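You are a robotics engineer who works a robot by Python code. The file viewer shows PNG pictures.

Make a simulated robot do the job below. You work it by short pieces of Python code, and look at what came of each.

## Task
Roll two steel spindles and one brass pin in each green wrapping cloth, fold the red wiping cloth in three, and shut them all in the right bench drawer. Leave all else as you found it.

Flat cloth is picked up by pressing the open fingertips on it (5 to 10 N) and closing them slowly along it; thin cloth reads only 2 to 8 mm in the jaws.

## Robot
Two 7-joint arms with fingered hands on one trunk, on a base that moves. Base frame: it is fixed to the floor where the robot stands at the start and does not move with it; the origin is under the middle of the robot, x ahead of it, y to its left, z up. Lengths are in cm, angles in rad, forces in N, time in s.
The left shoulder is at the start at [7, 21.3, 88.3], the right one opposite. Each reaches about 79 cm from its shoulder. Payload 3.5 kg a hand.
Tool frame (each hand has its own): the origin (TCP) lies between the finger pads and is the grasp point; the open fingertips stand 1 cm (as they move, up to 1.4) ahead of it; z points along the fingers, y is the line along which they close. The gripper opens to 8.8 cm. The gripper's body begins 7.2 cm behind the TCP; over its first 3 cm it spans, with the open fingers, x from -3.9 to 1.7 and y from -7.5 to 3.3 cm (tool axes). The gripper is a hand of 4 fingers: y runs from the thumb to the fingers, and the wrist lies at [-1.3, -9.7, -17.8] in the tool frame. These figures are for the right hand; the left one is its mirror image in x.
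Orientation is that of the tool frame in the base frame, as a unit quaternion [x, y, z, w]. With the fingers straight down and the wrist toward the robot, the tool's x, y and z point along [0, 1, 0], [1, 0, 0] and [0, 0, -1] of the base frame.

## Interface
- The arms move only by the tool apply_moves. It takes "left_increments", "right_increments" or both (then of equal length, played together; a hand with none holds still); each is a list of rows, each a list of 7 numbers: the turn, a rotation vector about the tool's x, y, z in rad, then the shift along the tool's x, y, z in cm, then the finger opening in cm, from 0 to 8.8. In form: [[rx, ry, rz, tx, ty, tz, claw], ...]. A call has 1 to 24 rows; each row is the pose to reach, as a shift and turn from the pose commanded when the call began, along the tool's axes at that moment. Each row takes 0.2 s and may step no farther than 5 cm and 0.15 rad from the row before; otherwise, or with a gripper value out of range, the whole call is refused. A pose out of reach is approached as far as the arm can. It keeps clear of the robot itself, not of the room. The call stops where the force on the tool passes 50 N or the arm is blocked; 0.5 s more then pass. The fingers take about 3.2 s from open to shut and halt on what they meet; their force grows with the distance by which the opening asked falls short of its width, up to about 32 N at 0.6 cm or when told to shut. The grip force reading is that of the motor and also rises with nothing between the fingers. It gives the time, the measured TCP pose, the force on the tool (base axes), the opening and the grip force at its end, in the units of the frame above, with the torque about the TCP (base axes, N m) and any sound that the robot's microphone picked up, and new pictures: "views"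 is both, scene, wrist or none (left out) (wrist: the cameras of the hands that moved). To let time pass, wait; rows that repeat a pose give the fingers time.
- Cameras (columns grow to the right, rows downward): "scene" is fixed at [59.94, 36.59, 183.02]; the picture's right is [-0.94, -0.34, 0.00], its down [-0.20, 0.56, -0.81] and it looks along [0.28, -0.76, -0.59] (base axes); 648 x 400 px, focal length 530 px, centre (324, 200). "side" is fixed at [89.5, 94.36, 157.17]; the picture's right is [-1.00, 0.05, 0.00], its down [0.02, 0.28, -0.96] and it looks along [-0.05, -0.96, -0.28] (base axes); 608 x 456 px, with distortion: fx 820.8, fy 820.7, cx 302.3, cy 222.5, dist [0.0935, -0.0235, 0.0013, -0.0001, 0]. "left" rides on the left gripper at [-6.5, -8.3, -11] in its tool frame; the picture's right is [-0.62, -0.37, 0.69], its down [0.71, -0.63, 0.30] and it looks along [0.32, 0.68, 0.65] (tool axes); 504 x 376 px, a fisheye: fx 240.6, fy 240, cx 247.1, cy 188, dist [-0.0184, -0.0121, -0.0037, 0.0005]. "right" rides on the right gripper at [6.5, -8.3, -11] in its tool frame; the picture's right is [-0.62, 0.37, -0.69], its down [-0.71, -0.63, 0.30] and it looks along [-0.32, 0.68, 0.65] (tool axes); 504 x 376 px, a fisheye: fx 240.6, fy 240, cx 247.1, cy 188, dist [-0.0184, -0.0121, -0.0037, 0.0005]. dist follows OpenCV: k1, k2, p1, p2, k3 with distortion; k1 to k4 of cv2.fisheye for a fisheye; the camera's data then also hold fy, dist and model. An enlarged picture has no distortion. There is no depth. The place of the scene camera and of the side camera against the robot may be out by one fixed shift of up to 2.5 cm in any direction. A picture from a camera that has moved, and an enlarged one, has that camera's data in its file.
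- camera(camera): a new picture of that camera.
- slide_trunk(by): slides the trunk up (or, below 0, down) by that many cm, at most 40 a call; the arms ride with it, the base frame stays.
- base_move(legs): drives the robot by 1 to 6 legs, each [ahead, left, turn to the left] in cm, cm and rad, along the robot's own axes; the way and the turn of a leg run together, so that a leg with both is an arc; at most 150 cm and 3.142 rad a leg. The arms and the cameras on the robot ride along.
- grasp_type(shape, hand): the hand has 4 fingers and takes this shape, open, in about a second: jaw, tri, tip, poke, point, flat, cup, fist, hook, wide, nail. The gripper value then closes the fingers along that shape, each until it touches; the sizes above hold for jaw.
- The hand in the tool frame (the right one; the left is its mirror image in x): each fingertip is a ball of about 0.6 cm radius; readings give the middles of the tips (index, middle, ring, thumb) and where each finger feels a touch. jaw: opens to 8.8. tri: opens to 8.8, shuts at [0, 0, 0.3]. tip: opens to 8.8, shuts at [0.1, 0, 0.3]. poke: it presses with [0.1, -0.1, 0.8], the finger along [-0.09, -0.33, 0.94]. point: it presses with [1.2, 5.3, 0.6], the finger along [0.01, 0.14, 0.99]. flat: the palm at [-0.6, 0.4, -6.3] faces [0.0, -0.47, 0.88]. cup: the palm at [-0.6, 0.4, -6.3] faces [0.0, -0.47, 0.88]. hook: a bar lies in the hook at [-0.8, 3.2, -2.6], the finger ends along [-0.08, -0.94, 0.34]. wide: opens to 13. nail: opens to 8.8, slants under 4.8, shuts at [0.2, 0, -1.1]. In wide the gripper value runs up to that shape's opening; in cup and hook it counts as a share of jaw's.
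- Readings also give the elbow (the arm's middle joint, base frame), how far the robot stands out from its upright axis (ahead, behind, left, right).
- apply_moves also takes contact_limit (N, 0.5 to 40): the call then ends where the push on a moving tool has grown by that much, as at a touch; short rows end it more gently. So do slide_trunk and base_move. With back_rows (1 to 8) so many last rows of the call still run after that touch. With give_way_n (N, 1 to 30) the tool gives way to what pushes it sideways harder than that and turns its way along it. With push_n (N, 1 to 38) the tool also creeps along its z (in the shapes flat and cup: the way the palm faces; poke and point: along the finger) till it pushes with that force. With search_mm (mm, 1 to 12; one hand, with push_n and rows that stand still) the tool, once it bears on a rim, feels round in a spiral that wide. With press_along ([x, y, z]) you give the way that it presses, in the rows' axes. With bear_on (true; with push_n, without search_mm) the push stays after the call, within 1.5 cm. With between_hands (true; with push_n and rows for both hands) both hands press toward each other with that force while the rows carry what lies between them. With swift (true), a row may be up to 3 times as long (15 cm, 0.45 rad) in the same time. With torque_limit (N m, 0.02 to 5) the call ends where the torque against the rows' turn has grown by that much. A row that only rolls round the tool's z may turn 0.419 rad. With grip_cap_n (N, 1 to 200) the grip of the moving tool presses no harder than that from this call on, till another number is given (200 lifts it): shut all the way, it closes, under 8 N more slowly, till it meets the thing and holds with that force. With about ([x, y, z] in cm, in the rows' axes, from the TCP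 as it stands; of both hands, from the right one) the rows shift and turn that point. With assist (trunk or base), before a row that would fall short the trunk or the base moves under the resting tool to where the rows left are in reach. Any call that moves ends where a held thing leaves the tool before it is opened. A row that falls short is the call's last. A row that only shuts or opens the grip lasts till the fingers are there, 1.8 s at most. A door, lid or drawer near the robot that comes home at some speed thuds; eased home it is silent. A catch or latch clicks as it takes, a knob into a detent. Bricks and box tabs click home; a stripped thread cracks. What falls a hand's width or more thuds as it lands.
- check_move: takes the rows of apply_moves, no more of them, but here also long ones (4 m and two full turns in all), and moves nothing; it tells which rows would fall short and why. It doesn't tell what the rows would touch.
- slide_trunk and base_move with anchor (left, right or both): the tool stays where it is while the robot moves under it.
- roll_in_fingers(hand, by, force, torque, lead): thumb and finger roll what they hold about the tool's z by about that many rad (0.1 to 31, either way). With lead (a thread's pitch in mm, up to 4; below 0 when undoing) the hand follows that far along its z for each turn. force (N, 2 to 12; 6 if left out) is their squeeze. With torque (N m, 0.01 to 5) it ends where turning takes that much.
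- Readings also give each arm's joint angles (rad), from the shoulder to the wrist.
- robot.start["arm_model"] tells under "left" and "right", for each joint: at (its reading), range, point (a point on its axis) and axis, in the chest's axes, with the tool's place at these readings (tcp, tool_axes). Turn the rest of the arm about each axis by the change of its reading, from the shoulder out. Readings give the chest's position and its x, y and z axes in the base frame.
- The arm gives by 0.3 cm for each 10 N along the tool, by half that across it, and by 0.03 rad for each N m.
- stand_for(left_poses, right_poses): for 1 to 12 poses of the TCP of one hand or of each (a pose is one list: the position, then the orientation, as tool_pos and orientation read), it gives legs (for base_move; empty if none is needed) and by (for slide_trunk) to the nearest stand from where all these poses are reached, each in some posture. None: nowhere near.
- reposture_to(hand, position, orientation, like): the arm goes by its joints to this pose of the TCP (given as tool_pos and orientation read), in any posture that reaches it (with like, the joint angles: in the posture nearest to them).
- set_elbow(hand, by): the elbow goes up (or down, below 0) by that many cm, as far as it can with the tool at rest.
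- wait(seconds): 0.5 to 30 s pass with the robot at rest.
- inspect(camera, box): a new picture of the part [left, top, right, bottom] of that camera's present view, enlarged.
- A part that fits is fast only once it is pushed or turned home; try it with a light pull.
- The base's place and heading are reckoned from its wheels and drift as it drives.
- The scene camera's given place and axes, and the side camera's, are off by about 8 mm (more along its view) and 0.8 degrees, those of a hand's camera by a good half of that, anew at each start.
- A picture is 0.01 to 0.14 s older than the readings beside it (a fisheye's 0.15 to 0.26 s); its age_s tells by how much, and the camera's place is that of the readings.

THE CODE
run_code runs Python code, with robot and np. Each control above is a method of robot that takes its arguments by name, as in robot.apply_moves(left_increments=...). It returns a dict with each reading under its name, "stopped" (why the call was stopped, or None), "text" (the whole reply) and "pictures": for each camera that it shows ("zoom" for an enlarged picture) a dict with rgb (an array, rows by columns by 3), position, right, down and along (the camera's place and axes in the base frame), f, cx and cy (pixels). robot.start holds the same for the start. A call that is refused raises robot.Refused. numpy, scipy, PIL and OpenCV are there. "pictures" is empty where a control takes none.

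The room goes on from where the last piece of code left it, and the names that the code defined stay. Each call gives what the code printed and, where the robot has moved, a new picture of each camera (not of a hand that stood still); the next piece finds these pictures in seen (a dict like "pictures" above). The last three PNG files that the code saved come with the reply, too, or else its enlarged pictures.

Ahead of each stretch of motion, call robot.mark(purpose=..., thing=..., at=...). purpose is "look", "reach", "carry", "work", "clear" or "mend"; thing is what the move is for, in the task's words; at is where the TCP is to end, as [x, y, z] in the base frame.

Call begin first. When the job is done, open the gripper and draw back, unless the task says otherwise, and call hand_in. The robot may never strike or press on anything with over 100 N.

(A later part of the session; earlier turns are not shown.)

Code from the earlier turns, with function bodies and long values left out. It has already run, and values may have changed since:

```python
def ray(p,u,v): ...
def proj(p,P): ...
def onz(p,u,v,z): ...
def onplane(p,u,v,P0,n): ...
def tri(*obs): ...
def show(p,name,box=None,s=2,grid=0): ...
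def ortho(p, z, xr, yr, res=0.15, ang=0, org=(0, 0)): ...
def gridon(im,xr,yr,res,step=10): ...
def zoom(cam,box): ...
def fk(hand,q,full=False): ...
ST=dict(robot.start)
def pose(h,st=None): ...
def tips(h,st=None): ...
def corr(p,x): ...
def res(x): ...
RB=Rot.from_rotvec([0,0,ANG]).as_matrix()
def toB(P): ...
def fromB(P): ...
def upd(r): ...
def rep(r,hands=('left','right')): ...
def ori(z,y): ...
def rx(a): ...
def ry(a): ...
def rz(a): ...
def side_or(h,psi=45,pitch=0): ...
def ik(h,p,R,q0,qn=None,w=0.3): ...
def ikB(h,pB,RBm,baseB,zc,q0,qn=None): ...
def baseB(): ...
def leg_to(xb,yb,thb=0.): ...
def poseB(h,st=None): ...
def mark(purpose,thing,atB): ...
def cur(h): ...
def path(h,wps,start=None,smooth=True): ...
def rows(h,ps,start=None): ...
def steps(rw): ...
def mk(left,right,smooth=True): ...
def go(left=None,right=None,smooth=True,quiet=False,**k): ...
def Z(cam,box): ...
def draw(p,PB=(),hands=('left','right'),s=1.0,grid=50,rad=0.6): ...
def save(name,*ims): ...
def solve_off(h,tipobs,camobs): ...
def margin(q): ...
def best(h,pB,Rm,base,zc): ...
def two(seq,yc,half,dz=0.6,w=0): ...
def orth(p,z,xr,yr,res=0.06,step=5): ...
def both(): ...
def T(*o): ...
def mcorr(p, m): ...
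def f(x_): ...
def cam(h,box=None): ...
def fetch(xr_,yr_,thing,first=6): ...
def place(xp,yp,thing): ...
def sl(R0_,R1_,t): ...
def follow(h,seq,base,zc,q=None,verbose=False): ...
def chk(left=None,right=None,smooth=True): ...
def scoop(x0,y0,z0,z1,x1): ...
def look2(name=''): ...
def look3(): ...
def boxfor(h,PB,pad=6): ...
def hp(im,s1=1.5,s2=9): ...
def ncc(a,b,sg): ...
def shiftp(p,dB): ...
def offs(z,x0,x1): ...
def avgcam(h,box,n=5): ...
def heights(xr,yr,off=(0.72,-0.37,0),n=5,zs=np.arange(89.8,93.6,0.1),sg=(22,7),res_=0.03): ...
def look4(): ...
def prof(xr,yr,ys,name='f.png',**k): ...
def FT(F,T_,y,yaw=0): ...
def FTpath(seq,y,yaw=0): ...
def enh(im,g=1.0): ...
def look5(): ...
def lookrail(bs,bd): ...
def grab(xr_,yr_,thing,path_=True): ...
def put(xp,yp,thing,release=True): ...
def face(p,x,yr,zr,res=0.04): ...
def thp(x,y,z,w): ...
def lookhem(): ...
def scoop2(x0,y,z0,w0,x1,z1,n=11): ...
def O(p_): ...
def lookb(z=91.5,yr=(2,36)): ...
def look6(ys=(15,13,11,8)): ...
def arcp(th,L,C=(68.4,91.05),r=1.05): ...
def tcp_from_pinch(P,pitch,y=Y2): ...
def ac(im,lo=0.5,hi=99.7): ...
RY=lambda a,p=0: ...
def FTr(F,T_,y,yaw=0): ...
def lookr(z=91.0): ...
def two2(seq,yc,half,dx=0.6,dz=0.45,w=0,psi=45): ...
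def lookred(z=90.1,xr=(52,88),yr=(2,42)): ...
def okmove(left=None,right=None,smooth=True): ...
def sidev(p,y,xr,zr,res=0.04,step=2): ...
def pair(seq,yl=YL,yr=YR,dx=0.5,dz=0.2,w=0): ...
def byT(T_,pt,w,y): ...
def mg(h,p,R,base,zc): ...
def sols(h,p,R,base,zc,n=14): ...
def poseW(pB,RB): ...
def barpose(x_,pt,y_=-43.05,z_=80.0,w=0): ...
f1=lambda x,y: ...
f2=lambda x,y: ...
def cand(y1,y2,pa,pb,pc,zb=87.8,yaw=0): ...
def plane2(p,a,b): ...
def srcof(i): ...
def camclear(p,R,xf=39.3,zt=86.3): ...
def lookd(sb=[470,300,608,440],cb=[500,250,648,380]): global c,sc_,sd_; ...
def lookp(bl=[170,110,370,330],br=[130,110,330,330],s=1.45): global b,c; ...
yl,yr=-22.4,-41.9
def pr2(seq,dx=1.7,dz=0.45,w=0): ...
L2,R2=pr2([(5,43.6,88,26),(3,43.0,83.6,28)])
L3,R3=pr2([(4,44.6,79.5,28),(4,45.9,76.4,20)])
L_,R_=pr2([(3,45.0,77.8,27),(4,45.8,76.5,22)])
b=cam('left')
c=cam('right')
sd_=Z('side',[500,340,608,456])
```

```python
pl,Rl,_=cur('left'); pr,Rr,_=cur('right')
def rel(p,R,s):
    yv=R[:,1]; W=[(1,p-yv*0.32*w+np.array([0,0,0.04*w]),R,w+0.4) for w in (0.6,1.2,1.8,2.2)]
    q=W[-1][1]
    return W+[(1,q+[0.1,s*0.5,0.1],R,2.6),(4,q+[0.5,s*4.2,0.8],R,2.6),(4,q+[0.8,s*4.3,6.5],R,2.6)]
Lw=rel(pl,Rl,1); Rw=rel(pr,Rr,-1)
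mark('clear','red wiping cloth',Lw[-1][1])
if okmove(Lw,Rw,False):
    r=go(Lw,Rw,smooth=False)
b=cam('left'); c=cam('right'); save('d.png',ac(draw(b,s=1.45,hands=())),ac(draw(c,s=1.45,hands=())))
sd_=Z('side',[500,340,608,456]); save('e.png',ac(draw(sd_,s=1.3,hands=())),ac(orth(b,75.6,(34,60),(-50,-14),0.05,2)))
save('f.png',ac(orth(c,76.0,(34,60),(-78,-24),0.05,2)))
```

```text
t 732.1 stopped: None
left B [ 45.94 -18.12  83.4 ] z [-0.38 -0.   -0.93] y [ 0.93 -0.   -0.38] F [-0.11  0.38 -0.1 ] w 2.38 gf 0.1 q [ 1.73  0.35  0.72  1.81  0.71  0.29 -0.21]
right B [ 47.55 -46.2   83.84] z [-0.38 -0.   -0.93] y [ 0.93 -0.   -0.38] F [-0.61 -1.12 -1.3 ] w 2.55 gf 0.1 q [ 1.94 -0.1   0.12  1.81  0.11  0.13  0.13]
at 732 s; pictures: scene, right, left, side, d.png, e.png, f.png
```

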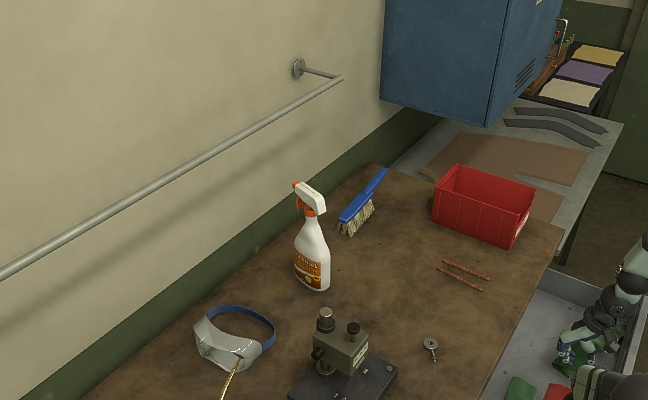

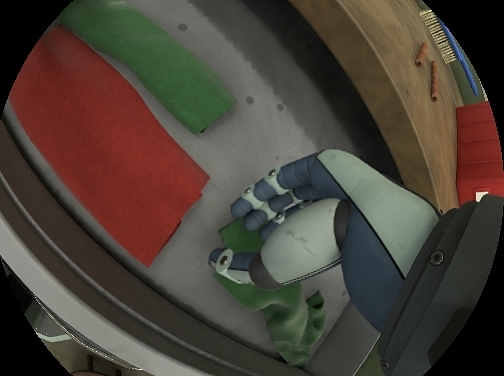

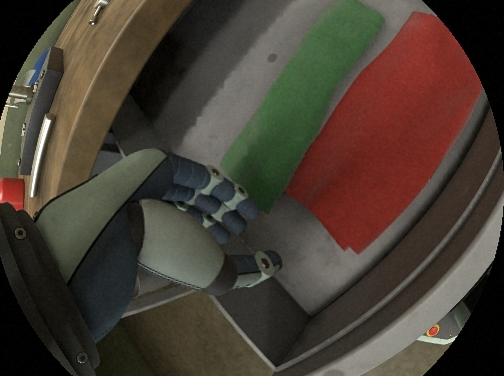

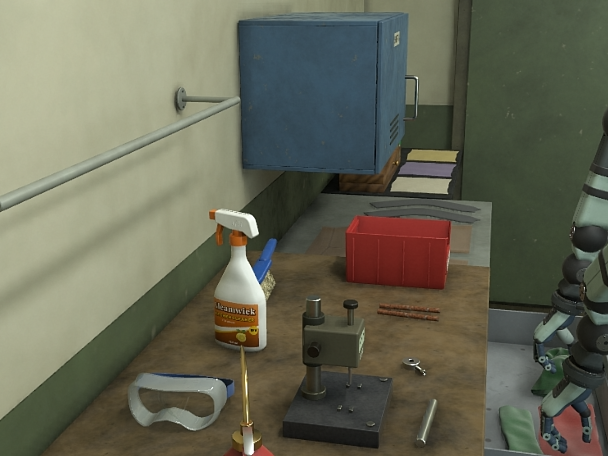

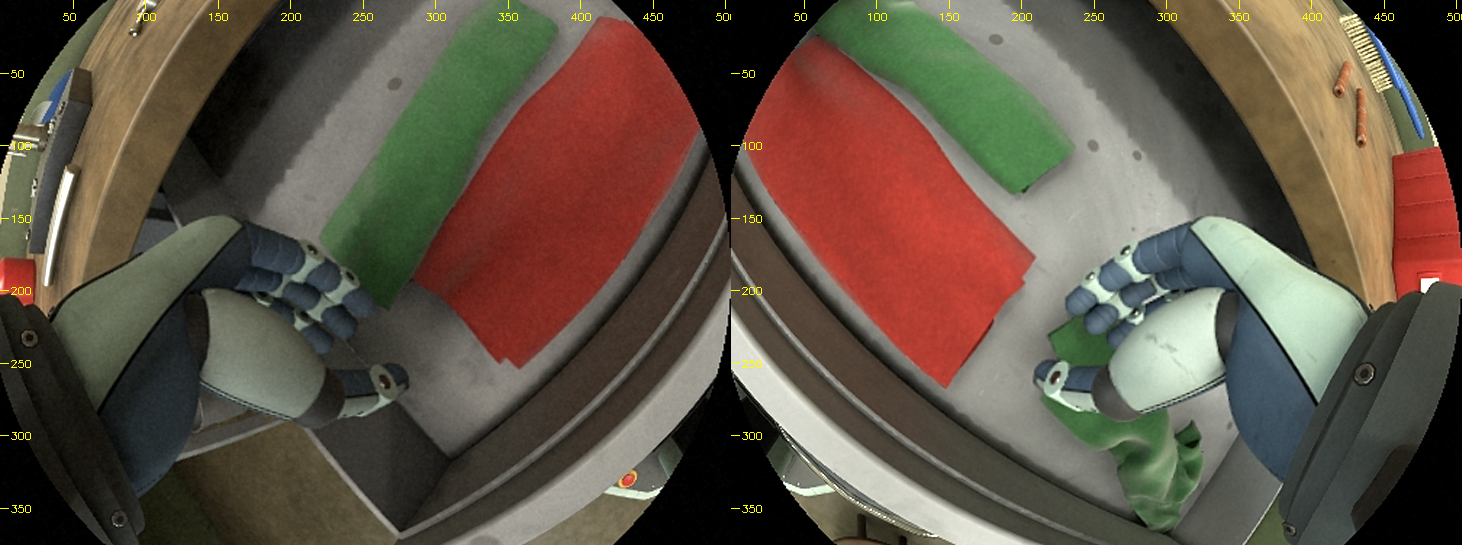

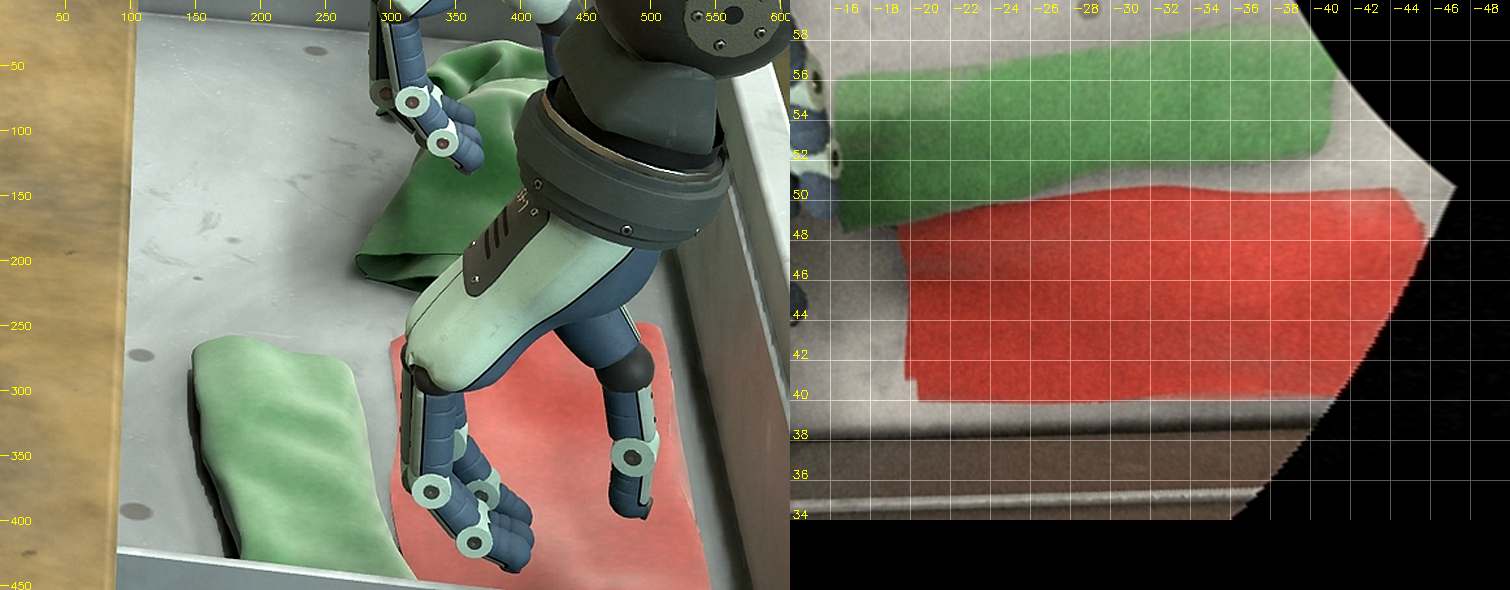

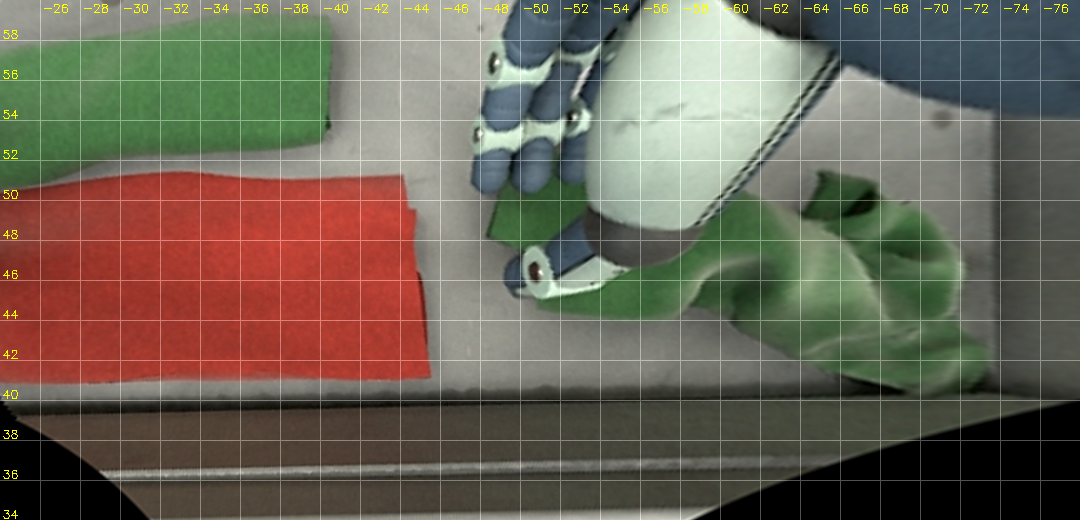

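```python
Rg=rz(-8)@rx(7)@O(3)
mark('mend','green wrapping cloth roll (second)',(47.3,-59.6,76))
Lw=[(4,(48,-17.5,92),O(14),2.6),(5,(58,-16,99),O(0),2.6)]
Rw=[(5,(47.6,-56,84.5),sl(cur('right')[1],Rg,0.7),7.6),(4,(47.4,-59.6,81.5),Rg,7.6)]
if okmove(Lw,Rw):
    r=go(Lw,Rw)
c=cam('right'); sd_=Z('side',[510,320,608,420]); sc_=Z('scene',[545,290,648,390])
save('d.png',ac(draw(cam('right',[60,100,340,376]),s=1.4,hands=('right',))),ac(draw(sd_,s=1.3,hands=())))
save('e.png',ac(orth(c,76.6,(37,58),(-76,-44),0.04,2)),ac(draw(sc_,s=1.0,hands=())))
```

```text
t 734.5 stopped: None
left B [ 58.04 -16.05  98.98] z [-0. -0. -1.] y [ 1. -0. -0.] F [0.64 0.29 0.4 ] w 2.38 gf 0.2 q [ 2.07  0.47  0.76  1.86  0.73  0.35 -0.29]
right B [ 47.52 -59.58  81.47] z [-0.03  0.13 -0.99] y [ 0.99 -0.13 -0.05] F [-0.78 -1.27 -1.  ] w 7.62 gf 0.1 q [ 1.81  0.31 -0.14  1.91 -0.34  0.67 -0.27]
at 734 s; pictures: scene, right, left, side, d.png, e.png
```

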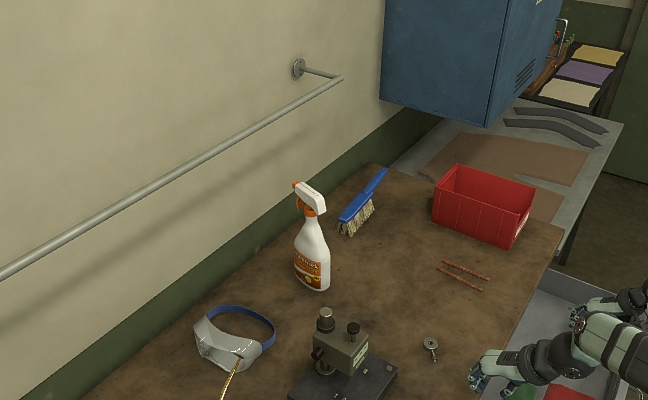

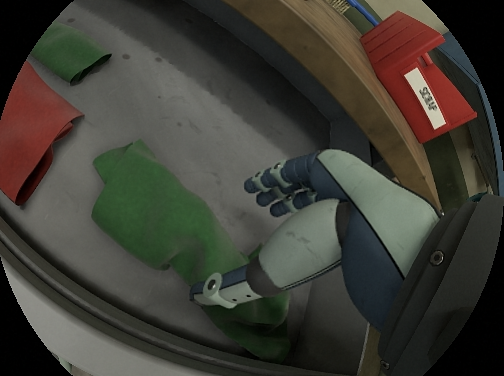

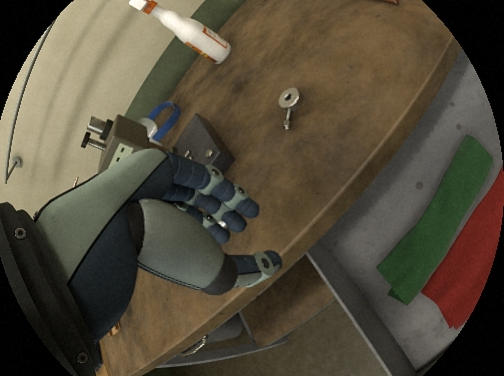

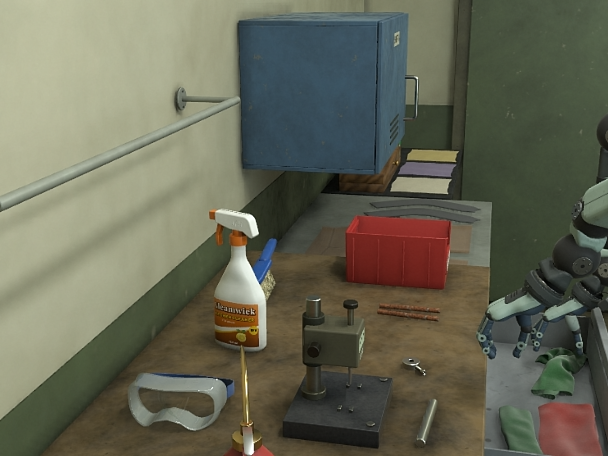

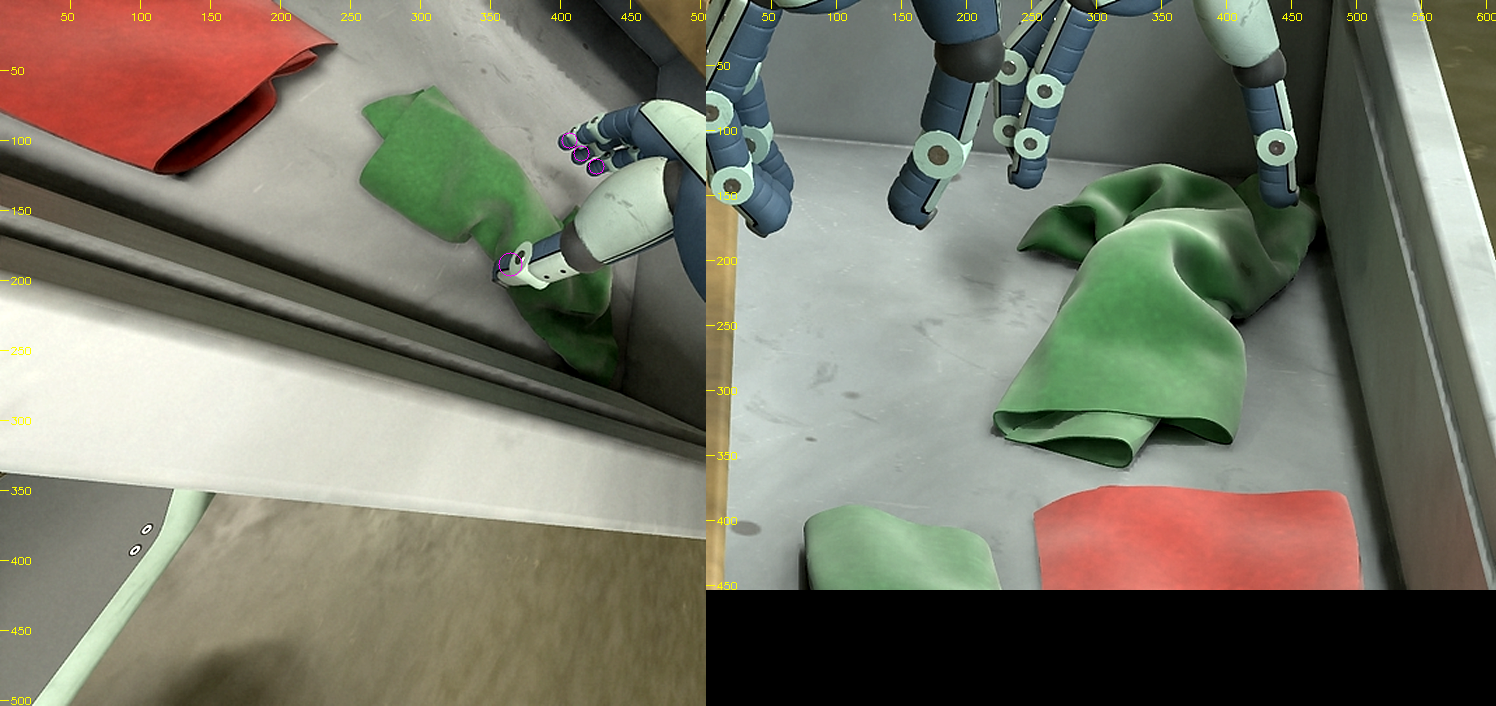

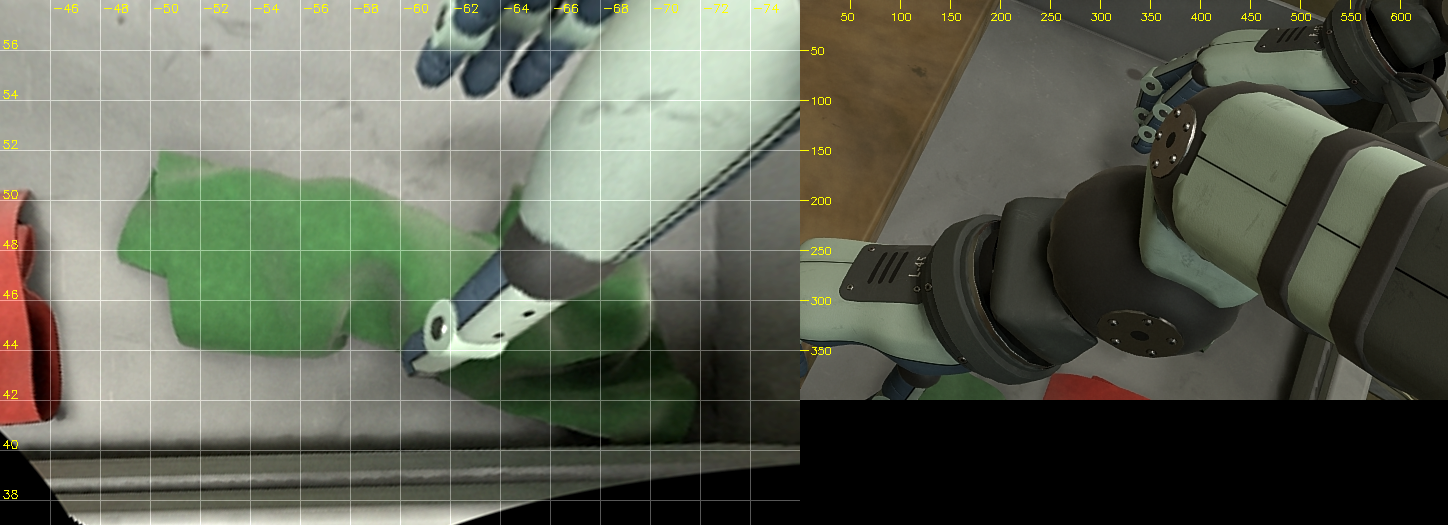

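```python
r=go(None,[(3,(47.5,-59.7,77.3),Rg,7.6)],quiet=True)
r=go(None,[(6,(47.5,-59.7,75.5),Rg,7.6)],smooth=False,contact_limit=6)
print(toB(tips('right')))
save('d.png',ac(draw(cam('right',[130,120,340,340]),s=1.4,hands=('right',))),ac(draw(Z('side',[510,300,608,400]),s=1.3,hands=())))
```

```text
t 737.4 stopped: stopped in row 6 (right hand): the force on the tool changed by as much as was asked; the commanded pose now lies on the row's line, as far along as the tool got
right B [ 47.62 -59.72  76.17] z [-0.03  0.13 -0.99] y [ 0.99 -0.13 -0.04] F [-0.34 -1.35  0.2 ] w 7.62 gf 0.1 q [ 1.62  0.31 -0.09  1.73 -0.34  0.69 -0.25]
right_touch [None, [-1.32, 4.55, 0.99], None, None]
['right_touch: [-, [-1.32, 4.55, 0.99], -, -]']
[[ 52.08 -59.78  75.61]
 [ 51.84 -61.05  75.61]
 [ 51.71 -62.5   75.69]
 [ 43.28 -59.1   76.01]]
at 737 s; pictures: scene, right, side, d.png
```

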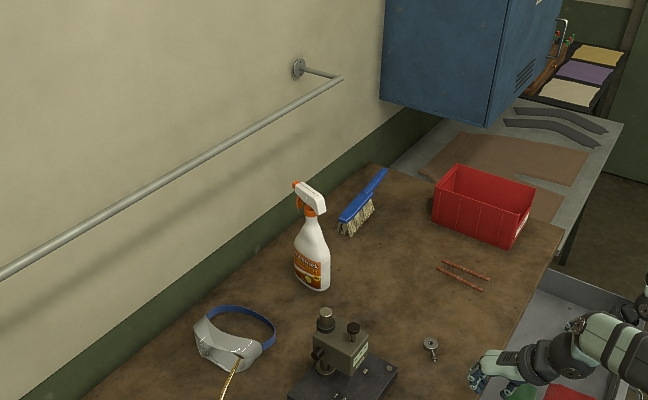

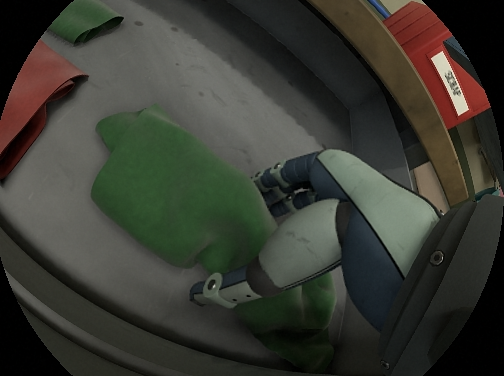

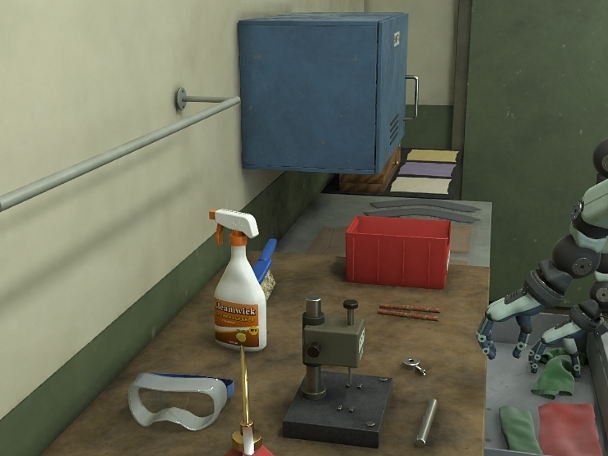

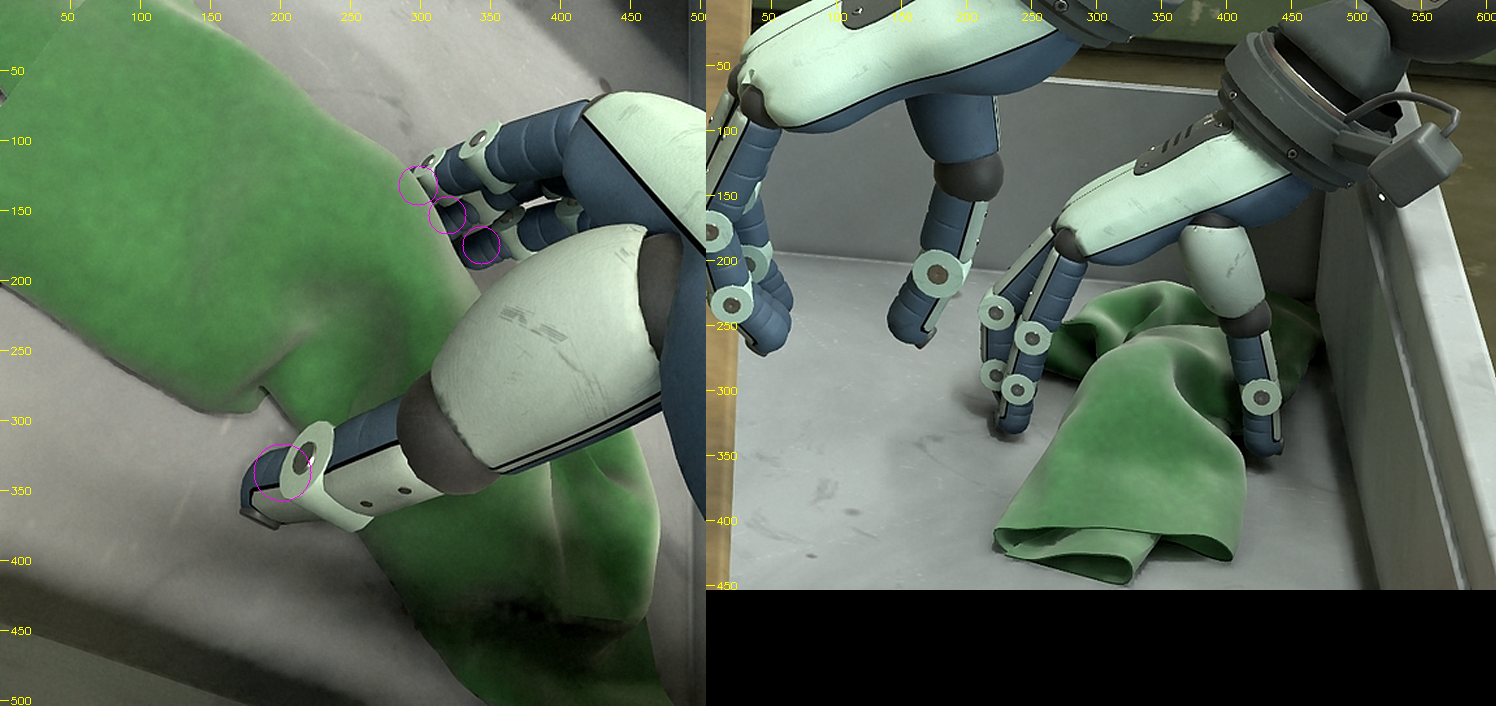

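```python
print(cur('right'),ST['time'])
Rg1=rz(-8)@rx(5)@O(0.5)
W=[(2,(47.9,-59.75,75.9),sl(Rg,Rg1,0.6),6.6),(2,(48.1,-59.8,75.82),Rg1,5.4),(3,(48.2,-59.8,75.8),Rg1,3.6)]
r=go(None,W,smooth=False,grip_cap_n=200)
print(toB(tips('right')))
r=upd(robot.apply_moves(right_increments=[[0]*7]*3,grip_cap_n=200)); rep(r,['right'])
print(ST['right_fingertips'])
save('d.png',ac(draw(cam('right',[130,120,340,340]),s=1.4,hands=('right',))),ac(draw(Z('side',[510,300,608,400]),s=1.3,hands=())))
```

```text
(array([ 47.62, -59.72,  76.17]), array([[ 0.13,  0.99, -0.03],
       [ 0.98, -0.13,  0.13],
       [ 0.12, -0.04, -0.99]]), 7.62) 737.4
t 739.8 stopped: None
right B [ 48.13 -59.78  75.86] z [-0.    0.09 -1.  ] y [ 0.99 -0.14 -0.02] F [ 1.04 -1.05  1.8 ] w 2.14 gf 0.7 q [ 1.61  0.29 -0.07  1.72 -0.27  0.73 -0.21]
right_touch [None, [-1.2, 1.56, 0.96], None, None]
['right_touch: [-, [-1.2, 1.56, 0.96], -, -]']
[[ 49.79 -59.54  75.55]
 [ 49.8  -60.95  75.54]
 [ 49.25 -62.2   75.65]
 [ 46.58 -59.58  75.63]]
t 741.3 stopped: None
right B [ 48.05 -59.66  75.77] z [-0.01  0.09 -1.  ] y [ 0.99 -0.14 -0.02] F [-0.92  0.67 -0.1 ] w 0.92 gf 32.0 q [ 1.6   0.29 -0.06  1.72 -0.27  0.72 -0.21]
right_touch [[-0.04, 1.25, 0.9], None, None, None]
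[[0.4, 1.24, 0.33], [-0.92, 0.91, 0.05], [-2.28, 0.65, -0.14], [0.29, 0.01, -0.2]]
at 742 s; pictures: scene, right, side, d.png
```

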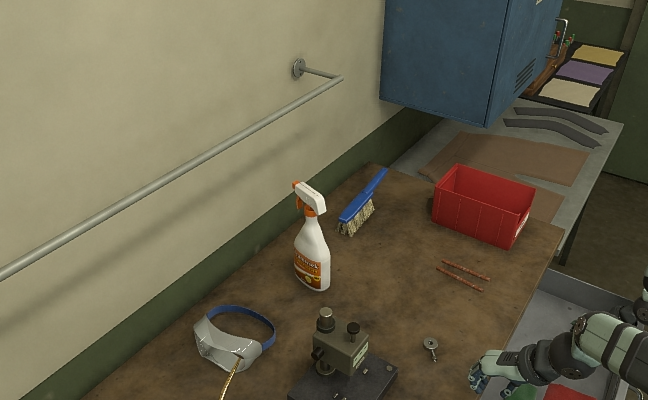

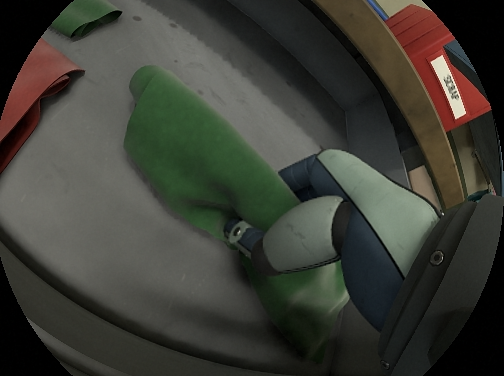

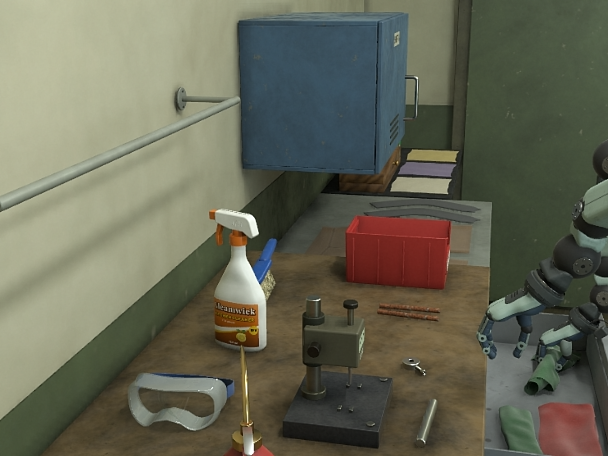

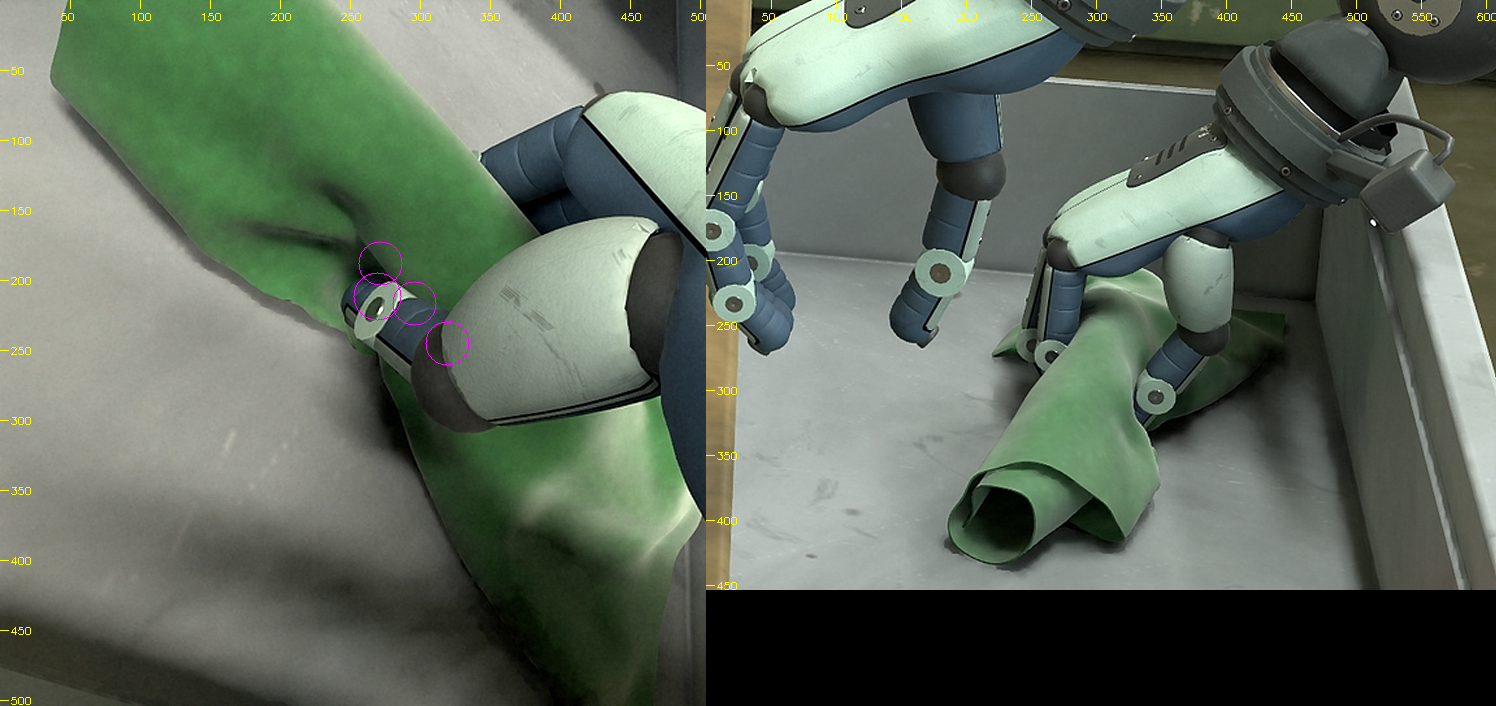

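```python
mark('mend','green wrapping cloth roll (second)',(52,-58,86))
r=go(None,[(3,(48.2,-59.6,77.5),Rg1,0),(6,(51,-58,86),rz(-3)@rx(2)@O(0),0)])
print(toB(np.array(ST['right_torque'])),ST['right_fingertips'])
save('d.png',ac(draw(cam('right'),s=1.4,hands=())),ac(draw(Z('side',[490,280,608,400]),s=1.3,hands=())))
save('e.png',ac(draw(Z('scene',[545,260,648,360]),s=1.3,hands=())))
```

```text
t 744.5 stopped: None
right B [ 51.   -58.07  86.04] z [ 0.    0.03 -1.  ] y [ 1.   -0.05  0.  ] F [-0.56 -1.31 -3.8 ] w 0.48 gf 31.7 q [ 1.96  0.22 -0.09  1.96 -0.17  0.64 -0.22]
[ 0.18 -0.17  0.08] [[0.44, 1.21, 0.38], [-0.95, 0.65, 0.21], [-2.19, 0.53, -0.28], [0.29, 0.12, -0.04]]
at 745 s; pictures: scene, right, side, d.png, e.png
```

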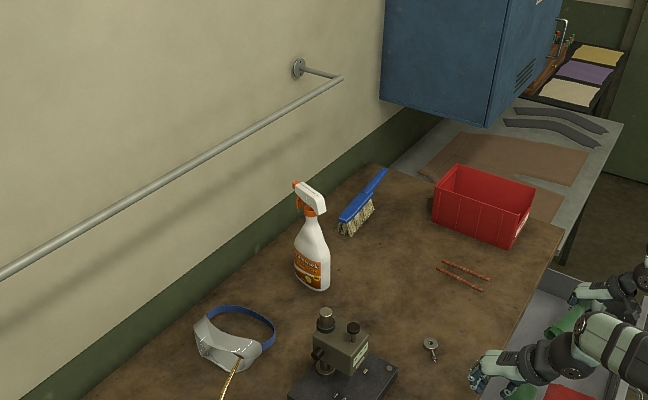

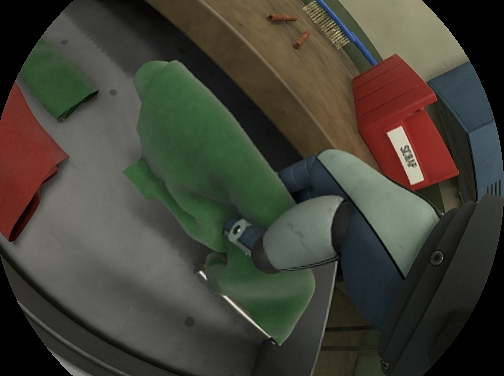

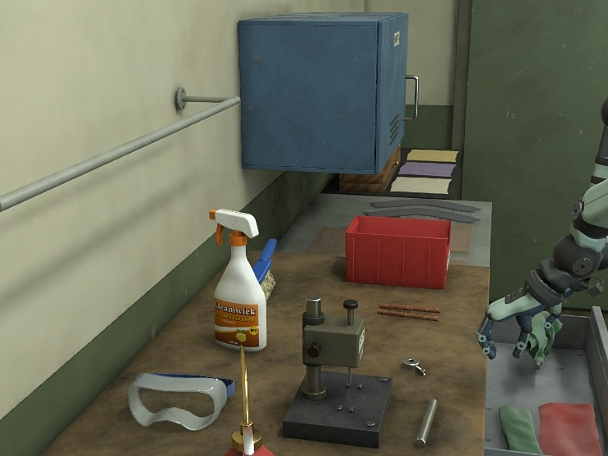

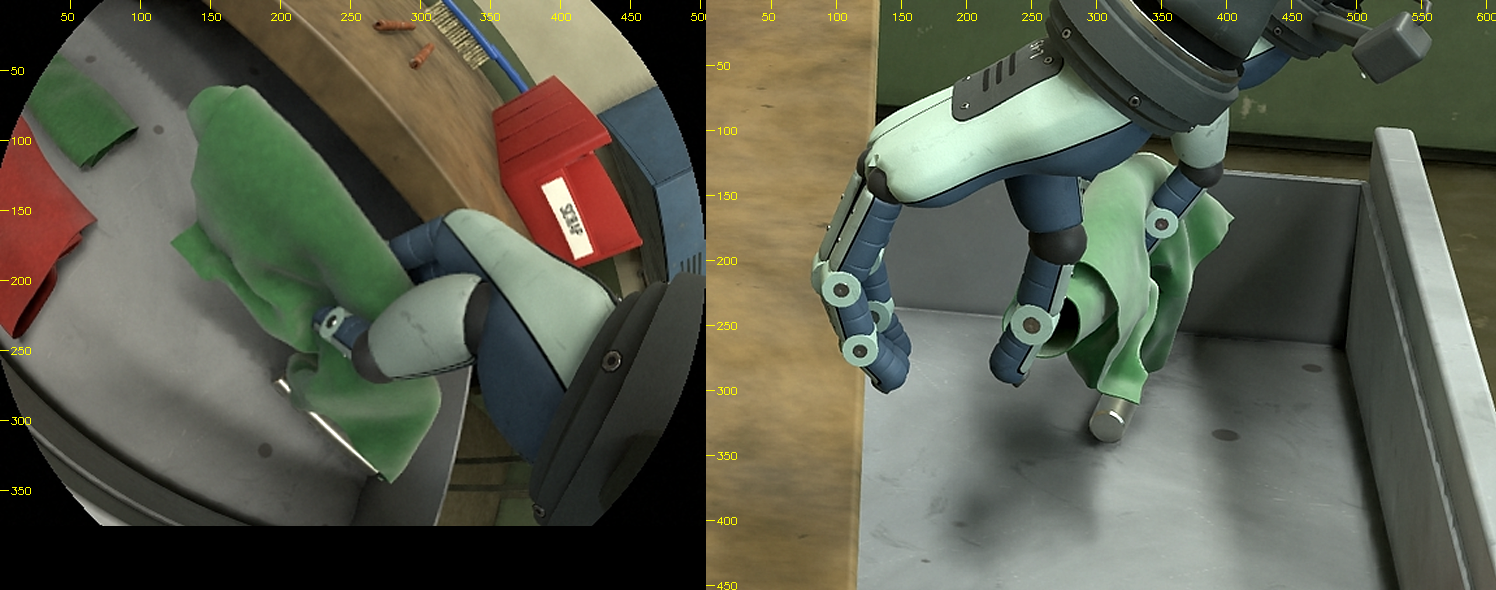

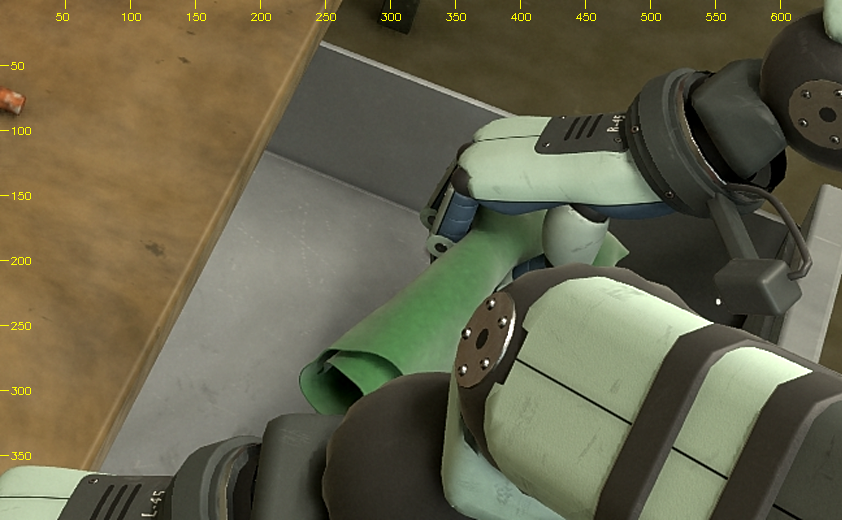

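```python
c=cam('right'); sd_=Z('side',[490,280,608,400]); z3=cam('right',[170,240,310,370])
save('d.png',ac(draw(z3,s=1.3,hands=())),ac(orth(c,75.8,(40,60),(-78,-52),0.04,2)))
print(toB(onz(c,198,270,75.8)),toB(onz(c,277,343,75.8)),toB(onz(sd_,308,327,75.1)))
for by_ in (-45,-50,-55,-60):
    for yw in (0,-20,-40):
        sc__,q,e=best('left',(50,-65,76),RY(yw,5),(3.4,by_),ST['chest position'][2]); print(by_,yw,round(sc__,2),round(e,2),end=' | ')
    print()
```

```text
[ 51.18 -61.67  75.8 ] [ 48.34 -76.5   75.8 ] [ 49.67 -62.76  75.1 ]
-45 0 -7.2 1.44 | -45 -20 -2.19 0.44 | -45 -40 -0.19 0.04 | 
-50 0 0.01 0.0 | -50 -20 0.02 0.0 | -50 -40 0.02 0.0 | 
-55 0 0.02 0.0 | -55 -20 0.02 0.0 | -55 -40 0.02 0.0 | 
-60 0 0.06 0.0 | -60 -20 0.13 0.0 | -60 -40 0.15 0.0 |
at 745 s; pictures: d.png
```

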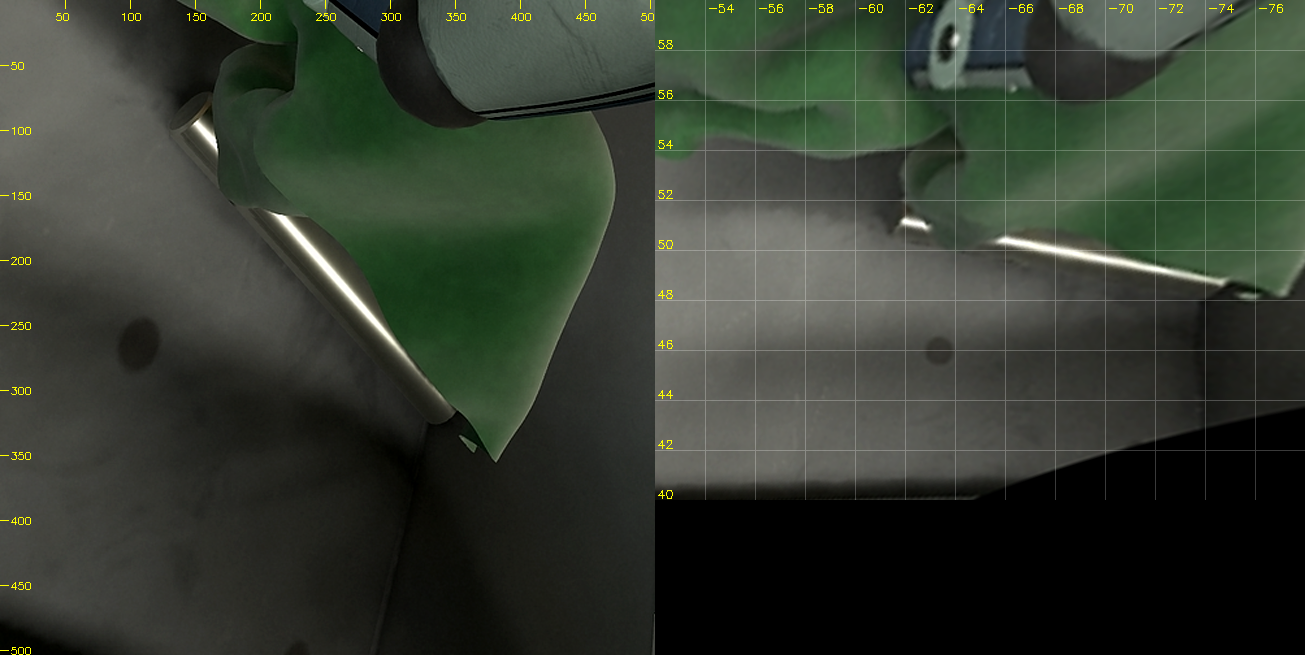

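```python
p1,R1,_=cur('right'); p2,R2=np.array([44.74,-42.01,84.01]),O(28)
for uv in [(108,358),(83,372),(143,372),(110,342),(137,345),(85,326),(104,312)]:
    o,d=ray(c,*uv); o=toB(o); d=RB.T@d
    o2=p2+R2@(R1.T@(o-p1)); d2=R2@(R1.T@d)
    print(uv,[np.round(o2+d2*(z_-o2[2])/d2[2],0) for z_ in (60,45,15,0)])
print(ST['stands out'],toB(np.array(ST['right_elbow'])),toB(np.array(ST['left_elbow'])))
```

```text
(108, 358) [array([ 12., -52.,  60.]), array([  0., -58.,  45.]), array([-24., -72.,  15.]), array([-36., -78.,   0.])]
(83, 372) [array([  4., -50.,  60.]), array([-12., -56.,  45.]), array([-43., -68.,  15.]), array([-59., -74.,  -0.])]
(143, 372) [array([ 14., -59.,  60.]), array([  2., -69.,  45.]), array([-21., -88.,  15.]), array([-33., -98.,  -0.])]
(110, 342) [array([ 16., -50.,  60.]), array([  6., -56.,  45.]), array([-15., -67.,  15.]), array([-25., -73.,   0.])]
(137, 345) [array([ 19., -54.,  60.]), array([ 10., -62.,  45.]), array([ -8., -77.,  15.]), array([-18., -84.,   0.])]
(85, 326) [array([ 16., -45.,  60.]), array([  5., -48.,  45.]), array([-16., -55.,  15.]), array([-26., -59.,   0.])]
(104, 312) [array([ 22., -46.,  60.]), array([ 13., -50.,  45.]), array([ -4., -57.,  15.]), array([-12., -61.,   0.])]
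[60.0, 26.0, 40.0, 33.0] [ 37.9  -59.79 133.19] [ 34.79   1.05 136.1 ]
at 745 s; pictures: none, as the robot has not moved
```

```python
mark('mend','green wrapping cloth roll (second)',(66,12,103))
Lw=[(12,(60,-2,104),O(-5),3.0)]
Rw=[(6,(52,-53,99),O(0),0),(6,(61,-40,103.5),O(0),0)]
if okmove(Lw,Rw):
    r=go(Lw,Rw)
save('f.png',ac(draw(Z('side',[430,240,560,380]),s=1.2,hands=())),ac(draw(Z('scene',[460,240,580,350]),s=1.2,hands=())))
if ST['right_wrist_force'][2]<-3.0:
    r=upd(robot.base_move(legs=[leg_to(7,17)])); rep(r); print(baseB())
b=cam('left'); c=cam('right'); save('d.png',ac(draw(b,s=1.45,hands=())),ac(draw(c,s=1.45,hands=())))
```

```text
t 748.3 stopped: None
left B [ 60.02  -1.99 104.01] z [ 0.09  0.   -1.  ] y [1.   0.   0.09] F [1.03 0.4  0.2 ] w 2.75 gf 0.0 q [ 2.27  0.85  0.6   1.83  0.59  0.25 -0.71]
right B [ 61.07 -39.96 103.4 ] z [-0.  0. -1.] y [ 1.  0. -0.] F [-0.31 -0.72 -3.8 ] w 0.48 gf 31.9 q [ 2.36 -0.17  0.27  1.72  0.24  0.01  0.22]
t 753.2 stopped: None
left B [ 64.25  46.11 103.97] z [ 0.09  0.   -1.  ] y [ 1.   -0.01  0.09] F [ 0.55  0.26 -0.2 ] w 2.75 gf 0.0 q [ 2.27  0.85  0.6   1.83  0.58  0.25 -0.71]
right B [ 64.81   8.08 103.47] z [-0.  0. -1.] y [ 1.   -0.01 -0.  ] F [-0.89 -0.88 -0.8 ] w 0.27 gf 32.0 q [ 2.36 -0.17  0.27  1.72  0.24  0.01  0.22]
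[ 6.9  16.82 -0.01]
at 754 s; pictures: scene, right, left, side, f.png, d.png
```

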